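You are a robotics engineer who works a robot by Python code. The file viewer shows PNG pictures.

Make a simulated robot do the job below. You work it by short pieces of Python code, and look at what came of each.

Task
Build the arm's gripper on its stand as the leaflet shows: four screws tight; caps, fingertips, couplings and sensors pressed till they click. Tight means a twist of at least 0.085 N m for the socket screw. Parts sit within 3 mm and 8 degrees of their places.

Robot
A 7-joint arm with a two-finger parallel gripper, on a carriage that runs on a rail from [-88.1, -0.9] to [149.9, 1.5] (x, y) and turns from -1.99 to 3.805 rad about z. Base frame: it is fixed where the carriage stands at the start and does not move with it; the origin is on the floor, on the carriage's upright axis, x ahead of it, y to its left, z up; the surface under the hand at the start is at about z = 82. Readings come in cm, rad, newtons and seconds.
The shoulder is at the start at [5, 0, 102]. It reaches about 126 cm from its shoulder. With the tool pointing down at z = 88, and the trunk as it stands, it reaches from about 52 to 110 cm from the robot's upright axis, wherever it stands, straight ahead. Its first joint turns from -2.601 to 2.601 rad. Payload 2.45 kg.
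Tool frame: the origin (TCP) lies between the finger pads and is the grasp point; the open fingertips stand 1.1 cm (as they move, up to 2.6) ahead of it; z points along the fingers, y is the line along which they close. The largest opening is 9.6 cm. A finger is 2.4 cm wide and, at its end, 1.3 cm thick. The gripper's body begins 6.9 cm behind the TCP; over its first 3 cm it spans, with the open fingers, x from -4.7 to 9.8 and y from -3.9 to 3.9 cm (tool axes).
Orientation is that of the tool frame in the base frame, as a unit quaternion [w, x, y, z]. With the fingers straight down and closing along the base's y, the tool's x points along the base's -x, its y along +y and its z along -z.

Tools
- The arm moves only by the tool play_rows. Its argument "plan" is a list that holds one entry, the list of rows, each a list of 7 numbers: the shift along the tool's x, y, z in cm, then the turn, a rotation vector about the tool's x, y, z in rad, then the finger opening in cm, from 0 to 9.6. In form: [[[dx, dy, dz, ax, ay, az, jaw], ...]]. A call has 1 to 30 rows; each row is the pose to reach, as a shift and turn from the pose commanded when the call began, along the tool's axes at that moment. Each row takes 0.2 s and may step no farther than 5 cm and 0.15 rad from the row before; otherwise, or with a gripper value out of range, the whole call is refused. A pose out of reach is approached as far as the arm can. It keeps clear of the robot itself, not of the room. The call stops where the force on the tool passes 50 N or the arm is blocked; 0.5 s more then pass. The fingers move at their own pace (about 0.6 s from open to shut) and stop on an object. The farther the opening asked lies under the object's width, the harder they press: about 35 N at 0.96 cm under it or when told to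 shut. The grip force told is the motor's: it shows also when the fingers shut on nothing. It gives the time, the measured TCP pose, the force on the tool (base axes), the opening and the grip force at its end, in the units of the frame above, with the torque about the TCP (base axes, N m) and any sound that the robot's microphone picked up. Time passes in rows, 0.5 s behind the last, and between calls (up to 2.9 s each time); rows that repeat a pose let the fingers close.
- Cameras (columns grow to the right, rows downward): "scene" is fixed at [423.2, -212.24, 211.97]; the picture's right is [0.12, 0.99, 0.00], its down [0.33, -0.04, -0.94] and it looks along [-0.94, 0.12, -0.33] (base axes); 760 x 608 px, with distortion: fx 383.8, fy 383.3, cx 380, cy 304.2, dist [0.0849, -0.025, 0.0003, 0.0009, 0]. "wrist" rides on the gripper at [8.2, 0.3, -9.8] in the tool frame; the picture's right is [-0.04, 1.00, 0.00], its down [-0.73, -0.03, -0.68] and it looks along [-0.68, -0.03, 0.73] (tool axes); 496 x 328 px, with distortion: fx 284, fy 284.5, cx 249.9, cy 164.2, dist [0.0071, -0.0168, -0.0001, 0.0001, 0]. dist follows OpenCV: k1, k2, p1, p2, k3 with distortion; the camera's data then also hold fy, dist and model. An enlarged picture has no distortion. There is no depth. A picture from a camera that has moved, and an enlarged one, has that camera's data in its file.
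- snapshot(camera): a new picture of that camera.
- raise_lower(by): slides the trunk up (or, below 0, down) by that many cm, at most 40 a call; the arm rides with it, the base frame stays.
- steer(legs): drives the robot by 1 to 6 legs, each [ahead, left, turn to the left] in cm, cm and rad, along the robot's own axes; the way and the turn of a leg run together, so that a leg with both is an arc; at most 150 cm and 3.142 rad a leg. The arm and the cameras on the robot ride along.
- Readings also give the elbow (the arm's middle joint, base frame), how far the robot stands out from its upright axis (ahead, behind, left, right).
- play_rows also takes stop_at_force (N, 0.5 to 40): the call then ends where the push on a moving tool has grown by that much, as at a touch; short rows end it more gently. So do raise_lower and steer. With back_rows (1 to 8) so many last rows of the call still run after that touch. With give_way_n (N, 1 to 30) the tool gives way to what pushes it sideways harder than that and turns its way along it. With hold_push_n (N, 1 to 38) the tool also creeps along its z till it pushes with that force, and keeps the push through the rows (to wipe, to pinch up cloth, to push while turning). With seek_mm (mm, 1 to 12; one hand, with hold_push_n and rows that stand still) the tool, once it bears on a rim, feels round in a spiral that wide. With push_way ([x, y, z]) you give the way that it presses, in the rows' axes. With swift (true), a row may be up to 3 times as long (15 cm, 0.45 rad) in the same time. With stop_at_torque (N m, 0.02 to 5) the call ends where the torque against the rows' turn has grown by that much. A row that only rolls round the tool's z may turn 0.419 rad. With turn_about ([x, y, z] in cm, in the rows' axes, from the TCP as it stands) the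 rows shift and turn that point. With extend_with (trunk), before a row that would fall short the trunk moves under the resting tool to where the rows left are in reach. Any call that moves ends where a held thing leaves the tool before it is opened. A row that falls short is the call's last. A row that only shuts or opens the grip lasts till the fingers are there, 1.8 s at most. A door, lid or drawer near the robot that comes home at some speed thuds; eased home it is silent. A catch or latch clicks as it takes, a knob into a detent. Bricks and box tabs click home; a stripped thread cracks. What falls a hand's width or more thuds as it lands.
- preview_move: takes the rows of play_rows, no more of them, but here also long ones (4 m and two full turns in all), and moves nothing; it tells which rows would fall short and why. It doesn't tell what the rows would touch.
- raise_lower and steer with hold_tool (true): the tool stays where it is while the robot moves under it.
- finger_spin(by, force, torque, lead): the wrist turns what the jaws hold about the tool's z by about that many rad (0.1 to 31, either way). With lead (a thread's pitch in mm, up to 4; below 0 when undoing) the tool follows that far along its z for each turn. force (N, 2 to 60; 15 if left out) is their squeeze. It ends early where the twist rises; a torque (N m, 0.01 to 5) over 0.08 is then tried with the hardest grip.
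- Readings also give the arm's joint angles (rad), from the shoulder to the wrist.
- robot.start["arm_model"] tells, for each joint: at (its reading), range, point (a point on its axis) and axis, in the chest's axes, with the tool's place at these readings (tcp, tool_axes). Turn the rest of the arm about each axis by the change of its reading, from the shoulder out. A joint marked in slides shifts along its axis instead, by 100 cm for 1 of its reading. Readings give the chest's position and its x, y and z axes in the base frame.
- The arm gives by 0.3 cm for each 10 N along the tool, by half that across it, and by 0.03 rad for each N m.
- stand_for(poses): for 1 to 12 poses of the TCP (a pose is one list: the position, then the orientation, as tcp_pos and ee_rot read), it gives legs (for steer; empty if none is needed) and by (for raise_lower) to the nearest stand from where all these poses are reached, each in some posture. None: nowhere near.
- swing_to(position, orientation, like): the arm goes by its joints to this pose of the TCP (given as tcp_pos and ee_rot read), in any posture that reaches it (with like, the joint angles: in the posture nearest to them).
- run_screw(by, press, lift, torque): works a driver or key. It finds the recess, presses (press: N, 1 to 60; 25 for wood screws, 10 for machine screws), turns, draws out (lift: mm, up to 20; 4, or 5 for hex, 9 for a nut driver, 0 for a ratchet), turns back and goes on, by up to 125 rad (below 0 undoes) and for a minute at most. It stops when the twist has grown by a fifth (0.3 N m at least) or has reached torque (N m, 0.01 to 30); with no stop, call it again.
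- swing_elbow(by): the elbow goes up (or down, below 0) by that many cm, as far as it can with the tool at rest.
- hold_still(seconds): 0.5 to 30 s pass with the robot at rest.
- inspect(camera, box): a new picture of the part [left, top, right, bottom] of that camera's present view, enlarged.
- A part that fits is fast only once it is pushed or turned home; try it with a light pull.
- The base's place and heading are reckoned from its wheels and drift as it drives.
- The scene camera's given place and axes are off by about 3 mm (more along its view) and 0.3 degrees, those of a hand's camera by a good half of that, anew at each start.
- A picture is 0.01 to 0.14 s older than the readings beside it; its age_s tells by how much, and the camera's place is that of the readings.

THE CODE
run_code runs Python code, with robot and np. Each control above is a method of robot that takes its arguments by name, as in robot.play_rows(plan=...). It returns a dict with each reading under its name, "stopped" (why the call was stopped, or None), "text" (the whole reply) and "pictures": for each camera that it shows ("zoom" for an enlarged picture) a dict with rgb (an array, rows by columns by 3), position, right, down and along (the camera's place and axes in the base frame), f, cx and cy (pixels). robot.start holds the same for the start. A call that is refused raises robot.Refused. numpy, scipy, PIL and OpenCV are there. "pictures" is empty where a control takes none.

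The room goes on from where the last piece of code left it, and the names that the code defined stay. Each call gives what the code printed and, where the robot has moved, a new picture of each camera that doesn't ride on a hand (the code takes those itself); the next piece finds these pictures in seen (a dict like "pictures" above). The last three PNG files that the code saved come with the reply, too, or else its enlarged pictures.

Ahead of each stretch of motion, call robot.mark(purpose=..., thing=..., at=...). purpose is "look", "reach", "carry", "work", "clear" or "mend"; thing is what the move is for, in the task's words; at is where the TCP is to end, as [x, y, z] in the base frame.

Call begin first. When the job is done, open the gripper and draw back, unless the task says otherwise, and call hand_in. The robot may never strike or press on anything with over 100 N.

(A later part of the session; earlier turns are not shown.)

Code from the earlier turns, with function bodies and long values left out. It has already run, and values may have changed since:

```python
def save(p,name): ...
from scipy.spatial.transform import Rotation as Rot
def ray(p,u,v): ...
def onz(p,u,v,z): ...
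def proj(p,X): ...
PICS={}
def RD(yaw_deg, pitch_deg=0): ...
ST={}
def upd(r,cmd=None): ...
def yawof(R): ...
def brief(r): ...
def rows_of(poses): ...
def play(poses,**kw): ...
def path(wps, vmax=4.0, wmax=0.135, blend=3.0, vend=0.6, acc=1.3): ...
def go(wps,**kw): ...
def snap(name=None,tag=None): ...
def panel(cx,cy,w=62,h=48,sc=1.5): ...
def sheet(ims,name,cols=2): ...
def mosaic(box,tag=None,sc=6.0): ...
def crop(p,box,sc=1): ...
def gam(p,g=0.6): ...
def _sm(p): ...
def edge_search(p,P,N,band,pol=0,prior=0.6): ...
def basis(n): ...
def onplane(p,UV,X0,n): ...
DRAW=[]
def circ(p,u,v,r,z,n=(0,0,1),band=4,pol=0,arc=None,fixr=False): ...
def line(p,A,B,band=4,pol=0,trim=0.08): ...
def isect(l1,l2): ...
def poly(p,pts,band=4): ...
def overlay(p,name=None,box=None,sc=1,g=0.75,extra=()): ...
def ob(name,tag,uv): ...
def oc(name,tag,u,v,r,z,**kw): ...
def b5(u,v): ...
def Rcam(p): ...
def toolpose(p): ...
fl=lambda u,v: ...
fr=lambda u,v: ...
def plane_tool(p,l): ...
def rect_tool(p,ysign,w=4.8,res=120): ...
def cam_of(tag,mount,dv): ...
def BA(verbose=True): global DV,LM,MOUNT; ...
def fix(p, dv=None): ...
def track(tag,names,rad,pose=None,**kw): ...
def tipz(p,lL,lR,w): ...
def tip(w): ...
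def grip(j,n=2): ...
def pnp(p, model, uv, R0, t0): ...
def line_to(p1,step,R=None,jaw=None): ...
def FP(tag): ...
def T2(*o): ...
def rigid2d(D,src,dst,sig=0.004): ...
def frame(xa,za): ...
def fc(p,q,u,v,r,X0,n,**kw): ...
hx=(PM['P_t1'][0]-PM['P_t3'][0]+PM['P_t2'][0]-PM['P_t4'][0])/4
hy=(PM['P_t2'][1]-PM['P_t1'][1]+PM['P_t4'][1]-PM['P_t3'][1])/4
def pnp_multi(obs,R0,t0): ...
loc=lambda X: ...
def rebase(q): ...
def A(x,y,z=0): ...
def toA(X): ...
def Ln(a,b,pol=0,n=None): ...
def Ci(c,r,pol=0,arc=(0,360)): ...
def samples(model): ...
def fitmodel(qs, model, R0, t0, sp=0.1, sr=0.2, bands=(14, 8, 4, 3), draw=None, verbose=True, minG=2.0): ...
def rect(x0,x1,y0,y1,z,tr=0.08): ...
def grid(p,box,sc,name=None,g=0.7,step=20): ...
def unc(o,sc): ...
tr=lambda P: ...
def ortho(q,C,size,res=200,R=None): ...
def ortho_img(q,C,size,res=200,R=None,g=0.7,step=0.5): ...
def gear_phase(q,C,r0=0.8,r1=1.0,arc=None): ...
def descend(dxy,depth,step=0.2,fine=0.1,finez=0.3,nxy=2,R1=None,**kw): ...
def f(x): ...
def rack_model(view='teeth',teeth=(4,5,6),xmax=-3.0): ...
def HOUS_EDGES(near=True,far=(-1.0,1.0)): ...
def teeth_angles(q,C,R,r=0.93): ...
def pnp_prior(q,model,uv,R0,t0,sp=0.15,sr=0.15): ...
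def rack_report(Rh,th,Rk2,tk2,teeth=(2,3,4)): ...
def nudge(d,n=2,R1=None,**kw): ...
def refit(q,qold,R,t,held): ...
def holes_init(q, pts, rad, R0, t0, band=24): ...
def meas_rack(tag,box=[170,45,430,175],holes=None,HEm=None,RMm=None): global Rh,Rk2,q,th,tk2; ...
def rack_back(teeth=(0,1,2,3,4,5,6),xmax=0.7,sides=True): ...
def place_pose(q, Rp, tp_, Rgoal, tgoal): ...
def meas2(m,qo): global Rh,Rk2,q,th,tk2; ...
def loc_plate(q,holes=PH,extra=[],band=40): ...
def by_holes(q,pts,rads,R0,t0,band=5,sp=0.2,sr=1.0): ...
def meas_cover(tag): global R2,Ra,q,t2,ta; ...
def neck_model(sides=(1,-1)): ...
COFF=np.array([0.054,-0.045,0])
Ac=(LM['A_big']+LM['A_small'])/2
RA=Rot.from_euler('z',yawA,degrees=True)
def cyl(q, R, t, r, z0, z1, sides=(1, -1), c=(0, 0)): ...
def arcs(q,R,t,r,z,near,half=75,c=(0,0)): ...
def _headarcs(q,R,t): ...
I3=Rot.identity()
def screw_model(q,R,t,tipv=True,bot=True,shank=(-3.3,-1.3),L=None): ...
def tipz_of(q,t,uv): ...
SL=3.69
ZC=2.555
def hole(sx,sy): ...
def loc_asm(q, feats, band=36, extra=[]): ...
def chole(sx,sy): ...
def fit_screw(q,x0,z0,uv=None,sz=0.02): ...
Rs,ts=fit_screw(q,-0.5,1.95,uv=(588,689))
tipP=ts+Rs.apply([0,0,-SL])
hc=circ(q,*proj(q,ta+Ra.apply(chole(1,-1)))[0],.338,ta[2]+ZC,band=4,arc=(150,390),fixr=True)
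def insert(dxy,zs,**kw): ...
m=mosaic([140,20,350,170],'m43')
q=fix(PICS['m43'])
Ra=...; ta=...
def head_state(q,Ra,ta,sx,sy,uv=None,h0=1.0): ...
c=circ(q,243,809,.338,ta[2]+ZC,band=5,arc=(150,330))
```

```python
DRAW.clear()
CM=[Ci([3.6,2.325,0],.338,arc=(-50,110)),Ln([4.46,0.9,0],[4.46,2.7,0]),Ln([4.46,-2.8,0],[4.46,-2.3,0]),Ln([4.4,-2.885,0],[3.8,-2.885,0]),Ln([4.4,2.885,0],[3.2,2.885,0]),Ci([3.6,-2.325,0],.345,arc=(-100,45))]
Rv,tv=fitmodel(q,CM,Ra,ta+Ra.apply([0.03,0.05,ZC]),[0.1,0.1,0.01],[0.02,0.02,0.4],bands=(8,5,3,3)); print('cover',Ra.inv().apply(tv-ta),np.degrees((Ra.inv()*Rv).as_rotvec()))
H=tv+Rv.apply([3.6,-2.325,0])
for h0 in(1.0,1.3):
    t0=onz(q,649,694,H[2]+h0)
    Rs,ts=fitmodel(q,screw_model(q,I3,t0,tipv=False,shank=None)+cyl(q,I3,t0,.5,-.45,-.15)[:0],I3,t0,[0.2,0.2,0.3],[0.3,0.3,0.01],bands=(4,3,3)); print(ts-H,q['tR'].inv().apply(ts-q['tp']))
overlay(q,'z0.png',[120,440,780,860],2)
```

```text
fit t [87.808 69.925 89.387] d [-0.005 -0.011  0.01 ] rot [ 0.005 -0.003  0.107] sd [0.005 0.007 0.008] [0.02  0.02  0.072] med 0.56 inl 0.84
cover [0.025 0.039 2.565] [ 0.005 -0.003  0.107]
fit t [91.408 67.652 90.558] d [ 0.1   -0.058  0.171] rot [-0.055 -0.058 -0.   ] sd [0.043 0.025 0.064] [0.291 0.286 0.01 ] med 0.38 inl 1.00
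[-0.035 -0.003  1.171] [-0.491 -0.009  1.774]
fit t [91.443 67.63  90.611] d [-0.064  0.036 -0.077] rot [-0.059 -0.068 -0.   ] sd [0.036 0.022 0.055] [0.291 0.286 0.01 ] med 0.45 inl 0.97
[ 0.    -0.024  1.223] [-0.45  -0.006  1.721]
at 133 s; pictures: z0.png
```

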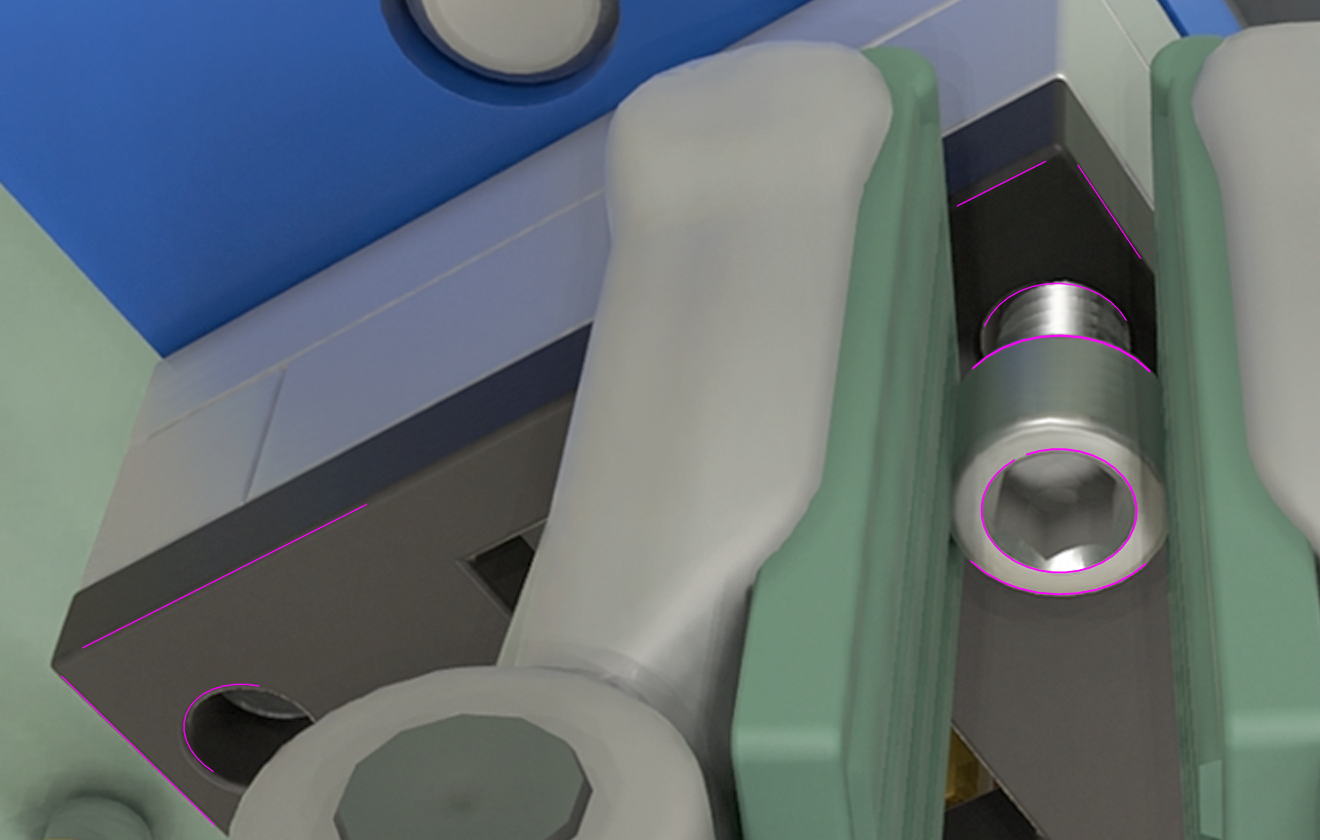

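```python
COFF=np.array([0.025,0.039,0])
robot.mark(purpose='work',thing='run the first screw down',at=list(H+[0,0,2.95]))
d=(H-q['tp'])*[1,1,0]-[0.033,0.021,0]; print(d)
c=ST['cp'].copy(); R0=Rot.from_rotvec(np.radians([-0.2,-0.1,0]))*ST['cR']
play([(c,ST['cR'],1.5),(c+d*0.5,R0,1.5),(c+d,R0,1.5)])
def head_in_tool(tag=None,z0=1.8,x0=0,show=True):
    m=mosaic([211,98,290,149],tag); q=fix(m); t0=q['tp']+q['tR'].apply([x0,0,z0]); DRAW.clear()
    R_,t_=holes_init(q,[np.zeros(3)],[.33],I3,t0,band=40)
    c=circ(q,*proj(q,t_)[0],.33,t0[2],band=4); DRAW.pop()
    Rs,ts=fitmodel(q,screw_model(q,I3,c['C'],tipv=False,shank=None),I3,c['C'],[0.3,0.3,0.4],[0.1,0.1,0.01],bands=(4,3,3),verbose=False)
    print('head in tool',q['tR'].inv().apply(ts-q['tp']),'at z0',q['tR'].inv().apply(c['C']-q['tp']),'uv',c['uv'],'world',ts)
    return q,ts,overlay(q,sc=1.5)
q,ts,im=head_in_tool(); im.save('z0.png')
```

```text
[-0.435  0.224 -0.   ]
t=134.7 p=[91.48, 67.63, 92.32] yaw=153.07 z=(0.002,0.008) F=[-0.6, 0.1, 1.2] T=[0.01, 0.03, -0.03] w=1.47 g=0.0 q=[-1.028, 1.574, 0.096, 0.087, -0.003, -1.569, -1.147] stopped=None
   >> joints allow a turn about the tool's z of: [4.014, -1.745]
shifts [(12.0, 8.0, 3.1)]
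head in tool [-0.118  0.099  1.843] at z0 [-0.085  0.101  1.799] uv [233.927 186.441] world [91.477 67.541 90.455]
at 135 s; pictures: scene, z0.png
```

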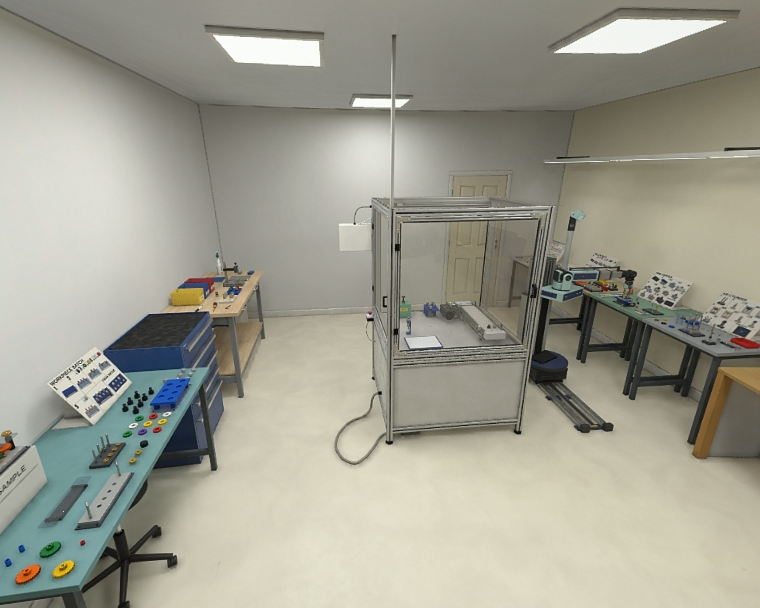

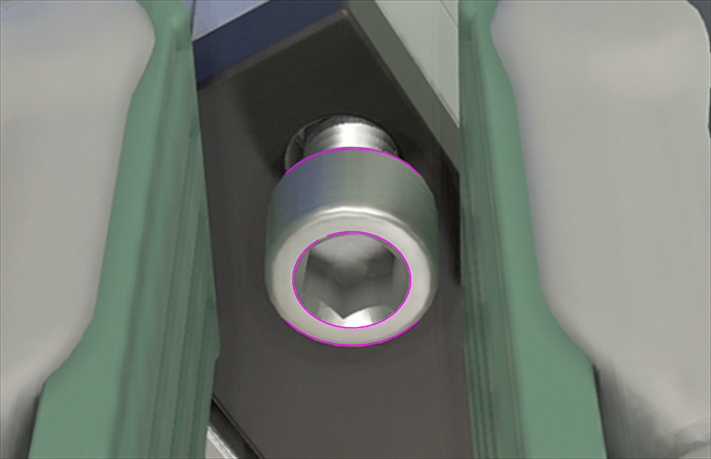

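```python
def roll(R,deg): return R*Rot.from_rotvec([0,0,np.radians(deg)])
c=ST['cp']+ST['cR'].apply([-0.1,0.1,0]); R0=ST['cR']; RS0=R0
c2=c+[0,0,-0.08]
poses=[(c,R0,1.5),(c,R0,0.45),(c2,R0,0.45)]+[(c2,roll(R0,a),0.45) for a in(15,38,61,79)]
r=play(poses)
q,ts,im=head_in_tool(); im.save('z0.png'); snap('w0.png');
```

```text
t=137.0 p=[91.25, 67.5, 92.37] yaw=73.58 z=(0.003,0.002) F=[0.2, 0.4, 3.4] T=[-0.03, 0.0, -0.01] w=0.95 g=18.5 q=[-1.031, 1.573, 0.096, 0.087, -0.003, -1.571, 0.243] stopped=None
   >> joints allow a turn about the tool's z of: [2.618, -3.142]
shifts [(0.0, 3.0, 2.4)]
head in tool [-0.062 -0.005  1.849] at z0 [-0.031 -0.003  1.8  ] uv [221.233 181.459] world [91.439 67.528 90.602]
at 137 s; pictures: scene, z0.png, w0.png
```

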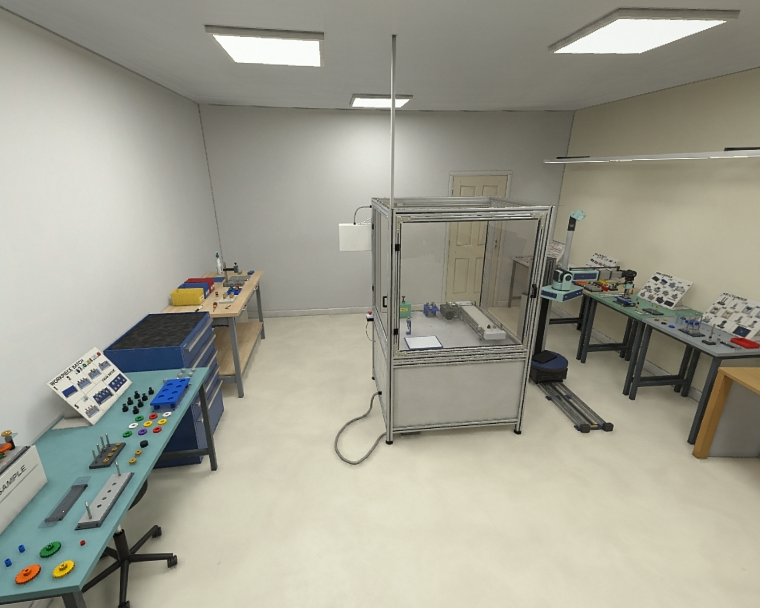

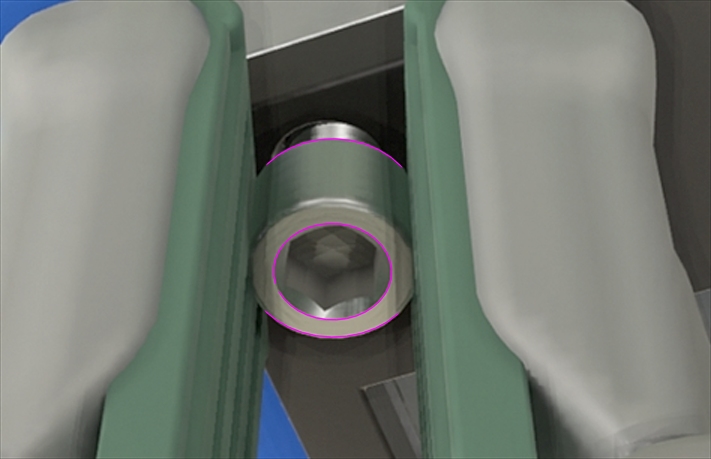

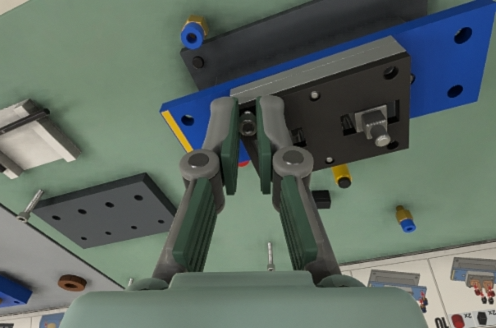

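```python
def strokes(n,R0,c,sweep=79,jo=1.5,jc=0.5,**kw):
    # hand stands at the end of a stroke; n times: open, turn back, shut, turn clockwise
    fr=(0.22,0.5,0.78,1.0); poses=[]
    for k in range(n):
        poses+=[(c,roll(R0,sweep),jo)]+[(c,roll(R0,sweep*(1-f)),jo) for f in fr]+[(c,R0,jc)]+[(c,roll(R0,sweep*f),jc) for f in fr]
    return play(poses,**kw)
r=strokes(3,RS0,ST['cp'].copy())
q,ts,im=head_in_tool(); im.save('z0.png')
```

```text
t=146.7 p=[91.39, 67.52, 92.23] yaw=73.90 z=(0.003,-0.000) F=[-0.2, -0.9, -0.1] T=[-0.02, 0.03, 0.02] w=0.98 g=11.7 q=[-1.031, 1.573, 0.094, 0.089, -0.003, -1.571, 0.237] stopped=None
   >> joints allow a turn about the tool's z of: [2.618, -3.142]
shifts [(-1.0, -1.0, 2.5)]
head in tool [ 0.017 -0.007  1.8  ] at z0 [ 0.012 -0.007  1.8  ] uv [220.596 177.26 ] world [91.322 67.527 90.377]
at 147 s; pictures: scene, z0.png
```

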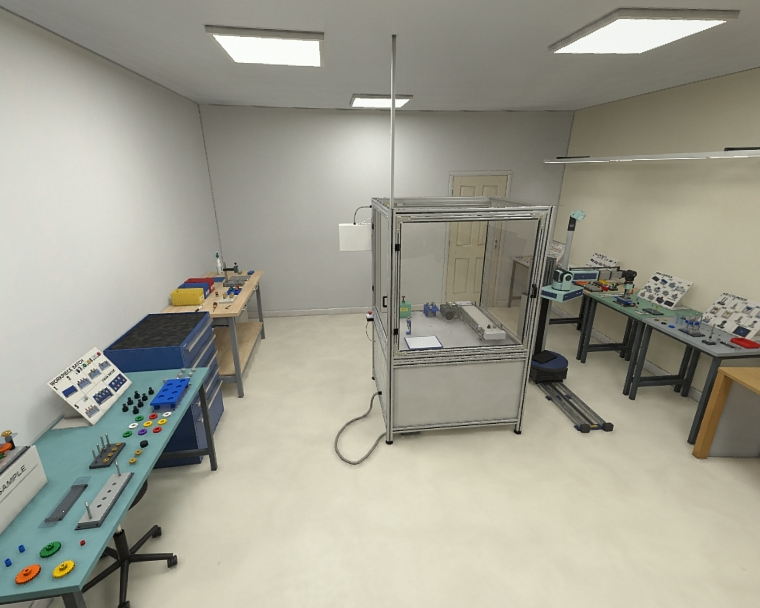

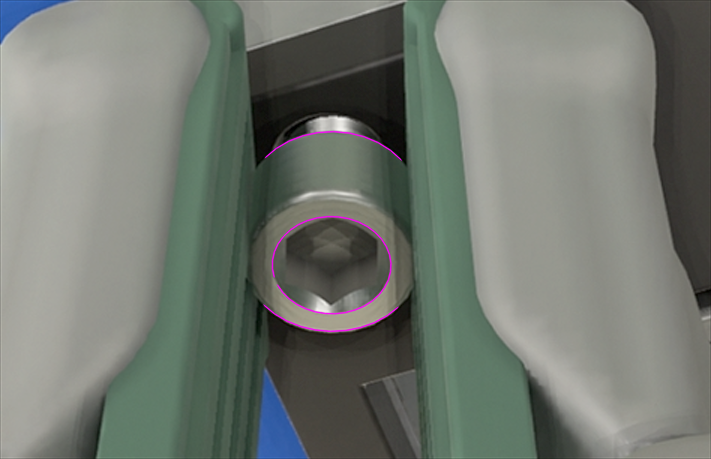

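```python
def gapinfo(q,ts):
    # rows (px) of the head's lower rim and of the hole's near rim, straight above the socket centre
    uv=proj(q,ts)[0]; col=int(round(uv[0])); prof=q['rgb'][:,col-4:col+5].astype(float).mean((1,2))
    o=q['position']-ts; a=np.arctan2(o[1],o[0]); rim=proj(q,ts+[.5*np.cos(a),.5*np.sin(a),-.58])[0][1]
    return uv,rim,prof
uvA,rimA,profA=gapinfo(q,ts); qA=q
r=strokes(3,RS0,ST['cp'].copy())
q,ts,im=head_in_tool(); im.save('z0.png')
uvB,rimB,profB=gapinfo(q,ts); print(uvA,rimA,uvB,rimB)
print(np.round(profA[10:100:1]).astype(int).tolist()); print(np.round(profB[10:100:1]).astype(int).tolist())
```

```text
t=155.7 p=[91.41, 67.5, 92.21] yaw=74.15 z=(0.001,-0.002) F=[-0.3, 0.4, -0.3] T=[0.03, 0.02, -0.02] w=0.97 g=23.1 q=[-1.031, 1.571, 0.094, 0.091, -0.002, -1.574, 0.232] stopped=None
   >> joints allow a turn about the tool's z of: [2.618, -3.142]
shifts [(-1.0, -7.0, 2.4)]
head in tool [ 0.045 -0.006  1.844] at z0 [ 0.07  -0.004  1.8  ] uv [220.593 171.518] world [91.418 67.501 90.338]
[220.589 176.79 ] 87.26929928395595 [220.6   170.966] 81.71042766364263
[121, 121, 120, 124, 126, 112, 79, 47, 37, 40, 39, 39, 39, 39, 39, 40, 39, 39, 39, 39, 38, 38, 38, 38, 38, 38, 38, 37, 38, 38, 37, 38, 37, 36, 37, 37, 36, 34, 35, 40, 45, 45, 37, 26, 19, 17, 17, 16, 16, 16, 16, 16, 16, 16, 16, 16, 15, 15, 15, 14, 13, 13, 13, 12, 7, 17, 29, 91, 177, 190, 183, 182, 183, 182, 183, 186, 186, 136, 89, 90, 94, 93, 93, 93, 93, 93, 93, 93, 93, 93]
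[129, 130, 129, 138, 165, 179, 145, 83, 45, 41, 43, 43, 43, 42, 42, 42, 42, 42, 42, 41, 41, 42, 41, 41, 41, 41, 41, 41, 40, 41, 41, 40, 40, 40, 40, 40, 40, 38, 37, 40, 47, 50, 46, 35, 25, 20, 18, 18, 18, 18, 18, 18, 18, 17, 15, 14, 16, 15, 16, 15, 11, 8, 8, 8, 4, 15, 33, 8, 62, 188, 205, 188, 122, 93, 103, 102, 102, 101, 101, 101, 101, 101, 100, 101, 101, 101, 101, 101, 101, 101]
at 156 s; pictures: scene, z0.png
```

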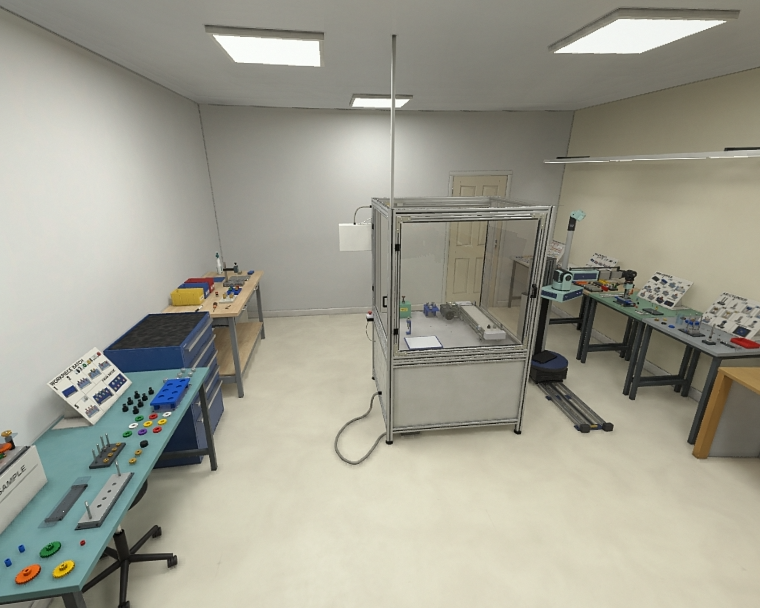

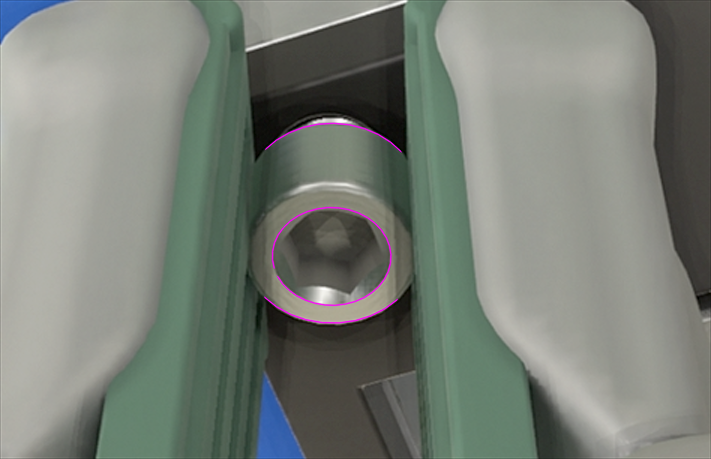

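```python
def spin_state(sx,sy,feats,box=[150,40,480,190],extra=[],name='z0.png',h0=0.9):
    global q,Ra,ta
    m=mosaic(box); q=fix(m); DRAW.clear()
    Ra,ta=loc_asm(q,feats,extra=extra)
    H=ta+Ra.apply([sx*hx,sy*hy,ZC]); t0=H+[0,0,h0]
    R_,t_=holes_init(q,[np.zeros(3)],[.33],I3,t0,band=22); c=circ(q,*proj(q,t_)[0],.33,t0[2],band=4)
    o,d=ray(q,*c['uv']); t=(H[:2]-o[:2])@d[:2]/(d[:2]@d[:2]); P=o+d*t
    print('head top over cover %.3f'%(P[2]-H[2]),'side miss',(P-H)[:2],'r %.3f'%(c['r']*(o[2]-P[2])/(o[2]-t0[2])),'head in tool',q['tR'].inv().apply(P-q['tp']),'tips over cover %.2f'%(q['tp'][2]-2.57-H[2]))
    overlay(q,name,sc=min(1,1500/m['rgb'].shape[1])); return P
P=spin_state(1,-1,[((-7.985,1.697,0),.424),((-7.985,-1.697,0),.424)],box=[150,20,480,180],extra=[Ln([8.83,-2.6,0],[8.83,0.5,0]),Ln([9.333,-2.6,0],[9.333,0.5,0]),Ln([5.8,-2.893,0],[9.2,-2.893,0]),Ln([-4.8,-2.893,0],[-9.2,-2.893,0])])
for c_,r_ in[((0,-2.325),.284),((-3.6,-2.325),.338),((0,2.325),.284),((-3.6,2.325),.338)]:
    c=circ(q,*proj(q,ta+Ra.apply([*c_,ZC]))[0],r_,ta[2]+ZC,band=7); print(c_,Ra.inv().apply(c['C']-ta)[:2]-c_,round(c['r'],3),round(c['res'],2))
```

```text
shifts [(-10.0, -1.0, 3.8), (-12.0, 0.0, 3.4)]
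fit t [87.785 69.771 86.81 ] d [ 0.006 -0.003  0.002] rot [0.012 0.021 0.023] sd [0.006 0.003 0.003] [0.072 0.071 0.037] med 0.22 inl 0.99
asm shift [ 0.072 -0.005 -0.047]
shifts [(-1.0, 9.0, 2.3)]
head top over cover 1.024 side miss [ 0.009 -0.003] r 0.322 head in tool [ 0.072 -0.005  1.795] tips over cover 0.25
(0, -2.325) [0.031 0.021] 0.286 0.43
(-3.6, -2.325) [ 0.026 -0.012] 0.335 0.2
(0, 2.325) [-0.004  0.031] 0.283 0.65
(-3.6, 2.325) [-0.007  0.001] 0.33 0.31
at 156 s; pictures: z0.png
```

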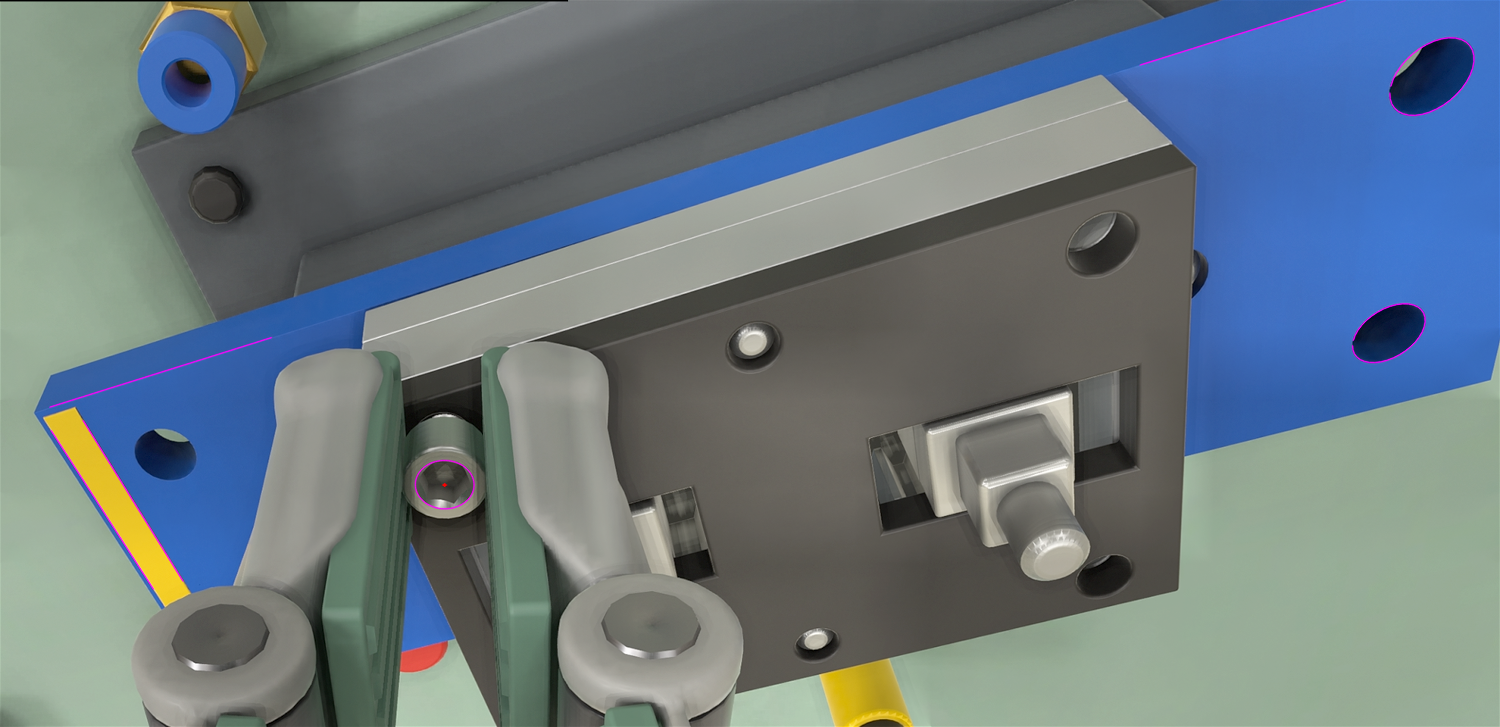

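```python
c=ST['cp'].copy()
for k in range(5):
    r=strokes(3,RS0,c)
    if r['stopped']: break
FE1=dict(feats=[((-7.985,1.697,0),.424),((-7.985,-1.697,0),.424)],box=[150,20,480,180],extra=[Ln([8.83,-2.6,0],[8.83,0.5,0]),Ln([9.333,-2.6,0],[9.333,0.5,0]),Ln([5.8,-2.893,0],[9.2,-2.893,0]),Ln([-4.8,-2.893,0],[-9.2,-2.893,0])])
P=spin_state(1,-1,h0=0.7,**FE1)
```

```text
t=165.2 p=[91.39, 67.52, 92.22] yaw=73.74 z=(0.002,-0.006) F=[-0.4, -1.4, 0.2] T=[0.0, -0.02, 0.01] w=0.97 g=22.5 q=[-1.031, 1.573, 0.094, 0.091, -0.003, -1.576, 0.239] stopped=None
   >> joints allow a turn about the tool's z of: [2.618, -3.142]
t=174.5 p=[91.36, 67.48, 92.21] yaw=73.90 z=(0.001,-0.002) F=[-0.8, -0.5, 0.4] T=[0.04, 0.01, 0.03] w=0.97 g=23.3 q=[-1.031, 1.573, 0.093, 0.091, -0.002, -1.574, 0.237] stopped=None
   >> joints allow a turn about the tool's z of: [2.618, -3.142]
t=183.8 p=[91.39, 67.48, 92.27] yaw=73.74 z=(0.004,0.001) F=[-0.2, 0.9, -0.7] T=[-0.02, 0.04, -0.01] w=0.99 g=16.4 q=[-1.031, 1.573, 0.093, 0.091, -0.003, -1.573, 0.239] stopped=None
   >> joints allow a turn about the tool's z of: [2.618, -3.142]
t=192.9 p=[91.35, 67.65, 92.41] yaw=73.90 z=(0.001,-0.002) F=[-0.8, -1.4, -0.3] T=[-0.05, 0.04, 0.01] w=1.0 g=18.1 q=[-1.031, 1.573, 0.093, 0.093, -0.002, -1.574, 0.237] stopped=None
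   >> joints allow a turn about the tool's z of: [2.618, -3.142]
t=202.6 p=[91.31, 67.58, 92.13] yaw=73.90 z=(0.004,0.001) F=[-1.3, 0.0, -0.4] T=[0.0, -0.01, 0.04] w=0.96 g=13.8 q=[-1.031, 1.571, 0.093, 0.091, -0.003, -1.571, 0.237] stopped=None
   >> joints allow a turn about the tool's z of: [2.618, -3.142]
shifts [(-4.0, 7.0, 3.8), (-6.0, 8.0, 3.4)]
fit t [87.781 69.816 86.923] d [ 0.015 -0.006  0.03 ] rot [-0.013 -0.02   0.069] sd [0.006 0.003 0.003] [0.072 0.071 0.038] med 0.24 inl 0.99
asm shift [0.068 0.04  0.066]
shifts [(-1.0, 1.0, 2.4)]
head top over cover 0.717 side miss [ 0.007 -0.003] r 0.321 head in tool [-0.008 -0.002  2.084] tips over cover 0.23
at 203 s; pictures: scene, z0.png
```

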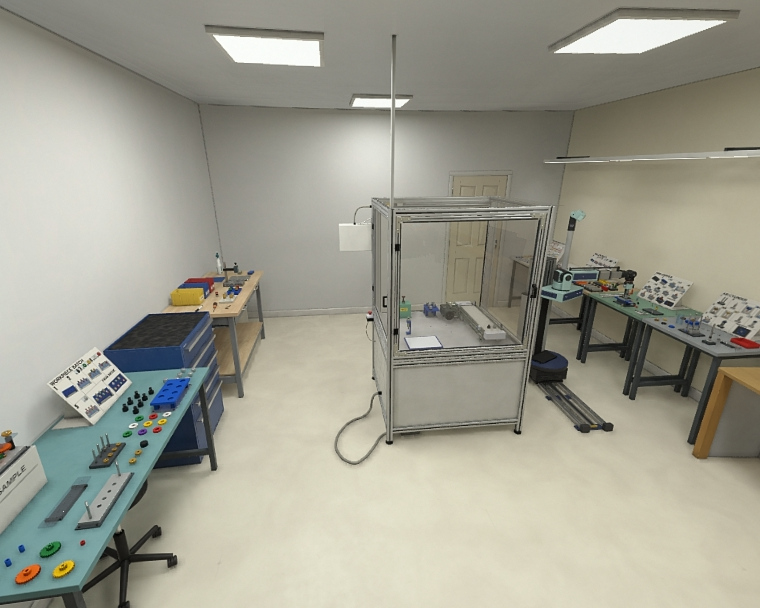

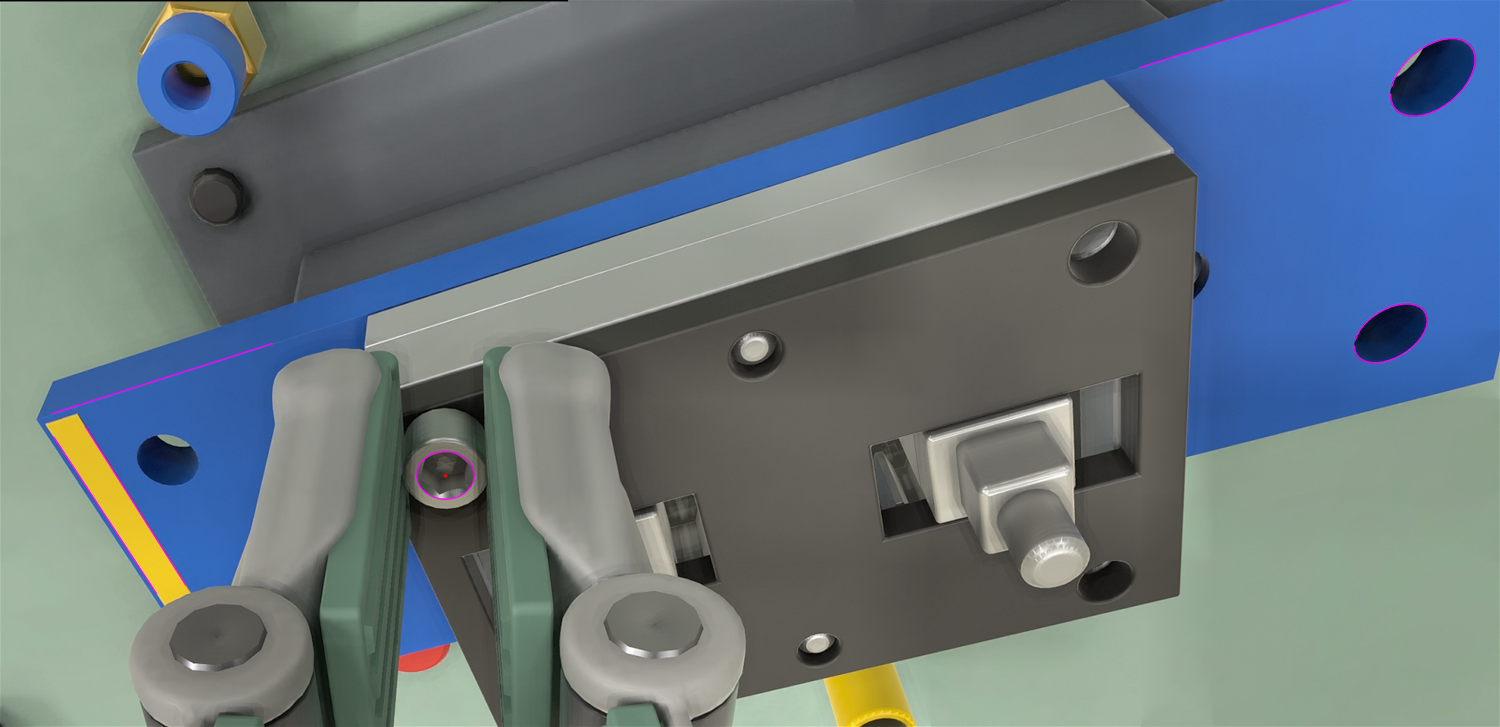

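```python
def cover_offsets(pts=[((0,-2.325),.284),((-3.6,-2.325),.338),((0,2.325),.284),((-3.6,2.325),.338)]):
    for c_,r_ in pts:
        c=circ(q,*proj(q,ta+Ra.apply([*c_,ZC]))[0],r_,ta[2]+ZC,band=7); print(c_,Ra.inv().apply(c['C']-ta)[:2]-c_,round(c['r'],3),round(c['res'],2))
cover_offsets()
k=1980/1500
for uv in[(1103,80),(367,316)]: print('housing foot',Ra.inv().apply(onz(q,uv[0]*k,uv[1]*k,ta[2])-ta))
for uv in[(754,347),(818,643)]: print('pin',Ra.inv().apply(onz(q,uv[0]*k,uv[1]*k,ta[2]+2.5)-ta))
```

```text
(0, -2.325) [0.001 0.059] 0.289 0.54
(-3.6, -2.325) [0.003 0.048] 0.335 0.17
(0, 2.325) [0.004 0.071] 0.288 0.58
(-3.6, 2.325) [-0.009  0.058] 0.33 0.2
housing foot [-4.47  -2.88   0.002]
housing foot [ 4.519 -2.853  0.   ]
pin [ 0.01  -2.332  2.501]
pin [-0.016  2.331  2.499]
at 203 s; pictures: none, as the robot has not moved
```

```python
COFF=np.array([0.0,0.05,0])
def truepose_from(q,Ra,ta):
    # tool pose in the map frame, given the assembly's apparent pose in this picture
    dR=RA*Ra.inv(); return Ac+dR.apply(q['tp']-ta),dR*q['tR']
ST['cp'],ST['cR']=truepose_from(q,Ra,ta); p0=ST['cp'].copy(); print(p0)
robot.mark(purpose='clear',thing='the first screw',at=list(p0+[0,0,4]))
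grip(1.6,1)
S2=np.array([96.70,91.85,85.56])
robot.mark(purpose='reach',thing='the second screw',at=list(S2+[0,0,1.75]))
go([(p0+[0,0,4.2],ST['cR'],1.6),(S2+[0,-1,10],RD(118),2.2),(S2+[0,0,4.6],RD(120),2.2)],blend=1.2)
def see_screw(Sg,name='z0.png'):
    p=fix(snap()); uv=proj(p,Sg)[0]; m=mosaic([uv[0]-39,uv[1]-42,uv[0]+39,uv[1]+16]); q=fix(m); DRAW.clear()
    R_,t_=holes_init(q,[np.zeros(3)],[.327],I3,Sg,band=45); c=circ(q,*proj(q,t_)[0],.327,Sg[2],band=4); DRAW.pop()
    R,t=fitmodel(q,screw_model(q,I3,c['C']),I3,c['C'],[0.2,0.2,0.08],[0.1,0.1,0.01],bands=(6,4,3,3))
    print('screw',t,'in tool',q['tR'].inv().apply(t-q['tp'])); overlay(q,name,sc=2); return q,t
q,ts=see_screw(S2)
```

```text
[91.321 67.474 92.213]
t=203.1 p=[91.36, 67.63, 92.33] yaw=73.74 z=(0.003,-0.000) F=[0.3, -0.1, -0.9] T=[0.0, 0.0, 0.01] w=1.65 g=0.1 q=[-1.03, 1.573, 0.093, 0.091, -0.003, -1.573, 0.237] stopped=None
   >> mean force: [-0.43, -0.57, -1.19] | joints allow a turn about the tool's z of: [2.618, -3.142]
t=206.1 p=[96.58, 91.99, 90.14] yaw=120.16 z=(-0.000,-0.004) F=[-0.7, -0.1, 0.6] T=[0.01, -0.02, 0.03] w=2.15 g=0.1 q=[-0.984, 1.548, 0.216, 0.216, 0.0, -1.552, -0.618] stopped=None
   >> joints allow a turn about the tool's z of: [3.491, -2.269]
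shifts [(-10.0, 7.0, 2.4)]
fit t [96.771 91.939 85.595] d [ 0.013 -0.018  0.035] rot [ 0.044 -0.097  0.   ] sd [0.011 0.022 0.044] [0.084 0.078 0.01 ] med 0.40 inl 0.66
screw [96.771 91.939 85.595] in tool [ 0.068 -0.111  4.615]
at 206 s; pictures: scene, z0.png
```

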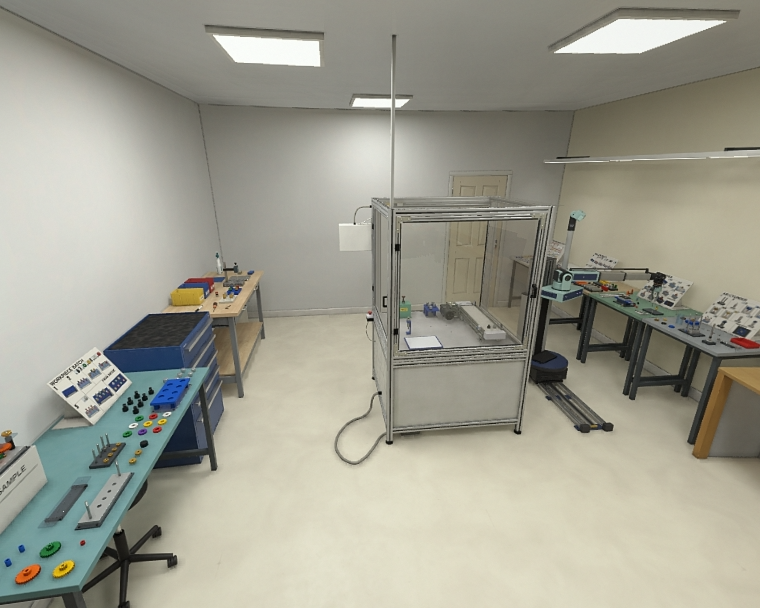

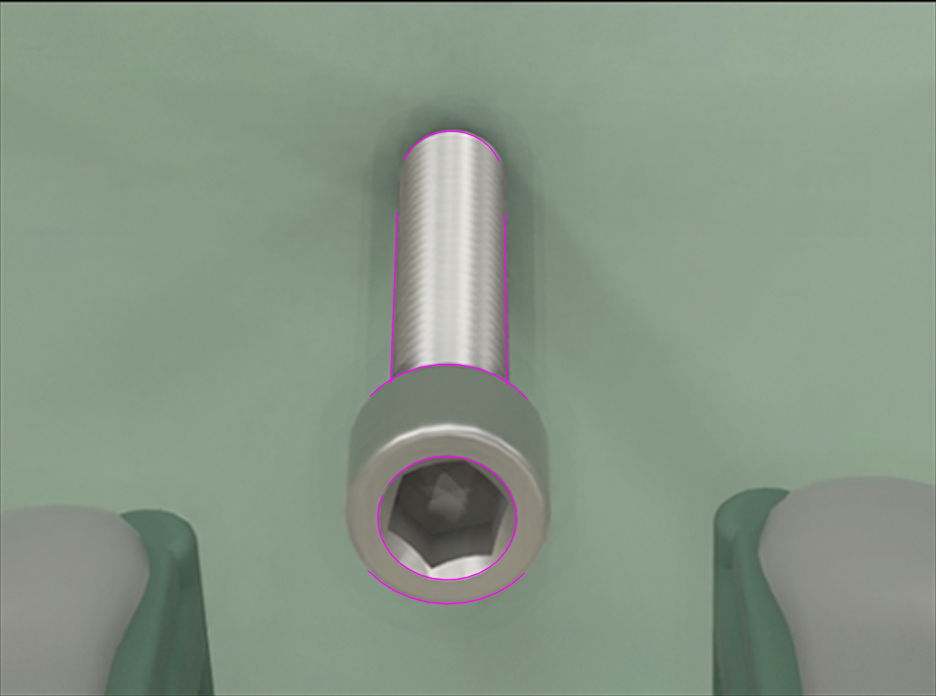

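```python
def pick_screw(q,ts,zin=1.75,jaw=0.3):
    T=ST['cp']+(ts+[0,0,zin]-q['tp']); ps=path([(T,ST['cR'],1.9)],vmax=1.1,vend=0.3)
    return play(ps+[(T,ST['cR'],1.9),(T,ST['cR'],jaw)])
def carry_screw(sx,sy,Y,zin=1.75,what=''):
    T=hole(sx,sy)+[0,0,0.55+SL+zin]; p0=ST['cp'].copy(); Rm=ST['cR']
    robot.mark(purpose='carry',thing=what,at=list(hole(sx,sy)+[0,0,1.15+zin]))
    u=(p0-T)*[1,1,0]; u/=np.linalg.norm(u)
    return go([(p0+[0,0,7],Rm,ST['jaw']),(T+u*2+[0,0,2.6],RD(Y),ST['jaw']),(T+[0,0,0.8],RD(Y),ST['jaw']),(T,RD(Y),ST['jaw'])],blend=1.5)
pick_screw(q,ts)
carry_screw(-1,1,153,what='the second screw into its hole')
snap('w0.png'); m=mosaic([170,0,420,160],'m50'); save(gam(m,0.7),'z0.png')
```

```text
t=207.9 p=[96.66, 92.06, 87.29] yaw=120.10 z=(0.001,0.002) F=[0.3, 0.6, 0.5] T=[0.01, 0.01, 0.0] w=0.96 g=22.3 q=[-0.983, 1.517, 0.216, 0.216, 0.0, -1.515, -0.618] stopped=None
   >> mean force: [-0.12, 0.03, 0.17] | joints allow a turn about the tool's z of: [3.491, -2.269]
t=210.6 p=[84.05, 71.99, 95.32] yaw=153.07 z=(0.004,0.001) F=[0.5, 0.1, -0.2] T=[0.0, 0.01, 0.0] w=0.96 g=22.3 q=[-1.141, 1.618, 0.115, 0.115, -0.003, -1.616, -1.035] stopped=None
   >> joints allow a turn about the tool's z of: [4.014, -1.92]
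at 211 s; pictures: scene, w0.png, z0.png
```

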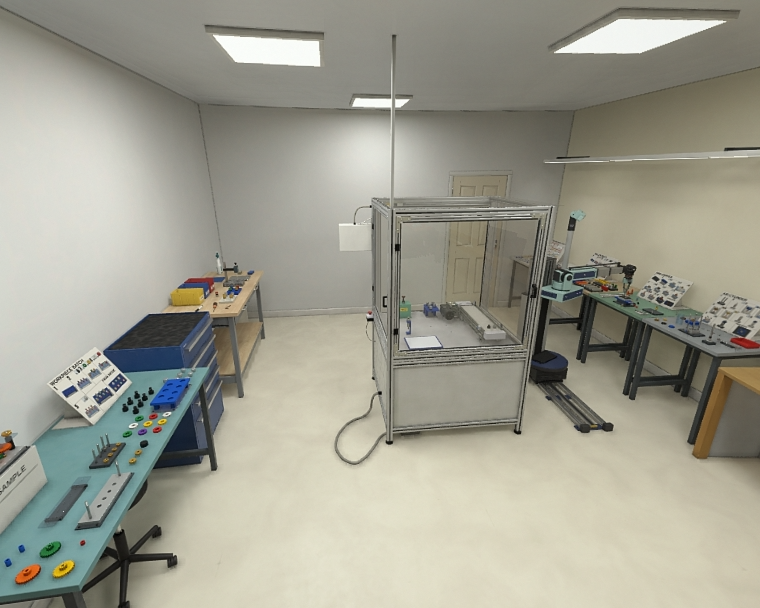

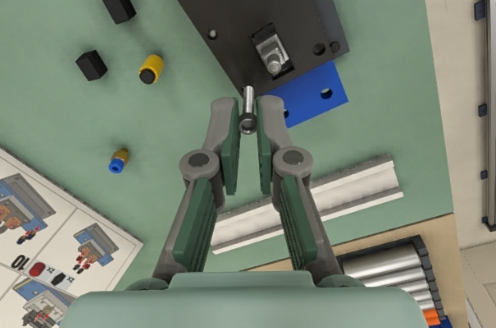

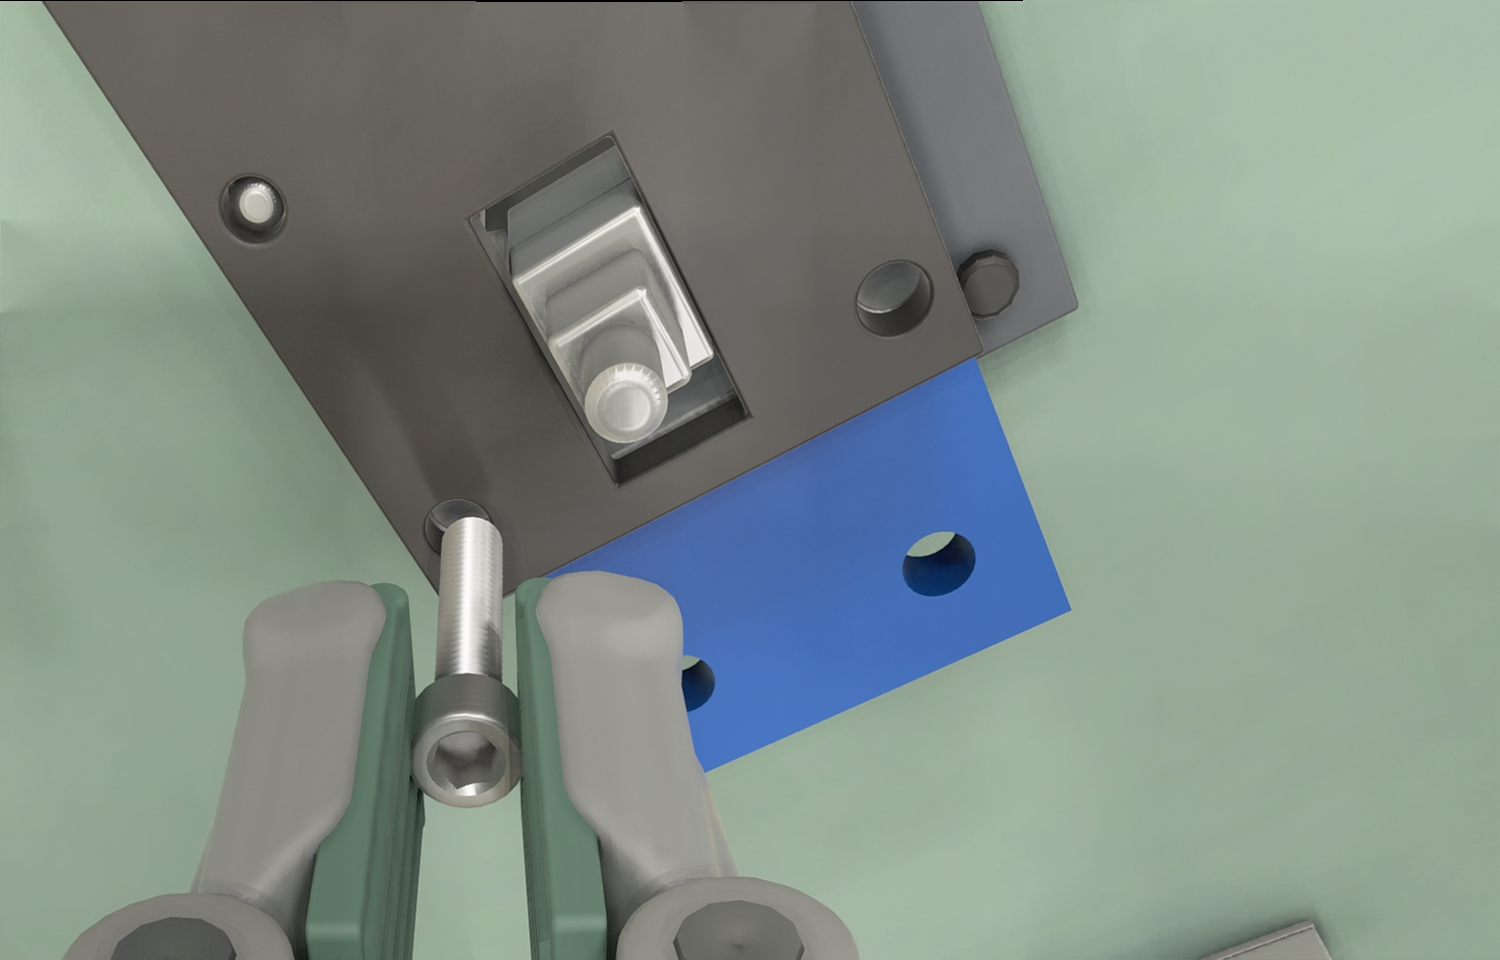

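```python
def fit_screw(q,x0=0,z0=1.75,sz=0.1):
    t0=q['tp']+q['tR'].apply([x0,0,z0])
    R_,t_=holes_init(q,[np.zeros(3)],[.327],I3,t0,band=30); c=circ(q,*proj(q,t_)[0],.327,t0[2],band=4); DRAW.pop()
    R,t=fitmodel(q,screw_model(q,I3,c['C']),I3,c['C'],[0.2,0.2,sz],[1.5,1.5,0.01],bands=(12,7,4,3))
    print('head in tool',q['tR'].inv().apply(t-q['tp'])); return R,t
def tip_vs_hole(q,Ra,ta,sx,sy,Rs,ts):
    Hn=ta+Ra.apply(chole(sx,sy)); hc=circ(q,*proj(q,Hn)[0],.338,Hn[2],band=5,arc=(150,390),fixr=True); tipP=ts+Rs.apply([0,0,-SL])
    print('hole off',Ra.inv().apply(hc['C']-ta)-chole(sx,sy),'tip-hole',tipP-hc['C'],'head-hole',ts-hc['C'],'tilt',np.degrees(Rs.as_rotvec()))
    return tipP-hc['C'],ts-hc['C']
def cpt(x,y): return np.array([x+COFF[0],y+COFF[1],ZC])
q=fix(PICS['m50']); DRAW.clear()
Ra,ta=loc_asm(q,[((-7.985,-1.697,0),.428),(chole(-1,-1),.338),(cpt(0,2.325),.284)],extra=[Ln([-9.39,-2.7,0],[-9.39,1.3,0]),Ln([-6,-2.893,0],[-9.2,-2.893,0]),Ln(cpt(-3.5,2.885),cpt(1.5,2.885)),Ln(cpt(-4.46,-2.6),cpt(-4.46,1.8))])
Rs,ts=fit_screw(q); dt,dh=tip_vs_hole(q,Ra,ta,-1,1,Rs,ts)
overlay(q,'z0.png',[180,150,1100,850],1.4)
```

```text
shifts [(-4.0, -6.0, 3.2), (-2.0, -10.0, 1.9), (-9.0, -7.0, 2.2)]
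fit t [87.776 69.79  86.833] d [-0.057 -0.001 -0.094] rot [ 0.097 -0.133 -0.091] sd [0.007 0.004 0.015] [0.081 0.046 0.035] med 0.33 inl 0.83
asm shift [ 0.063  0.014 -0.024]
shifts [(-13.0, -15.0, 2.0)]
fit t [84.33  71.877 93.667] d [ 0.015 -0.116  0.084] rot [ 0.418  1.511 -0.   ] sd [0.031 0.019 0.052] [0.133 0.172 0.01 ] med 0.48 inl 0.73
head in tool [ 0.227 -0.009  1.667]
hole off [ 0.022 -0.012 -0.   ] tip-hole [ 0.067 -0.205  0.595] head-hole [ 0.164 -0.232  4.283] tilt [ 0.418  1.511 -0.   ]
at 211 s; pictures: z0.png
```

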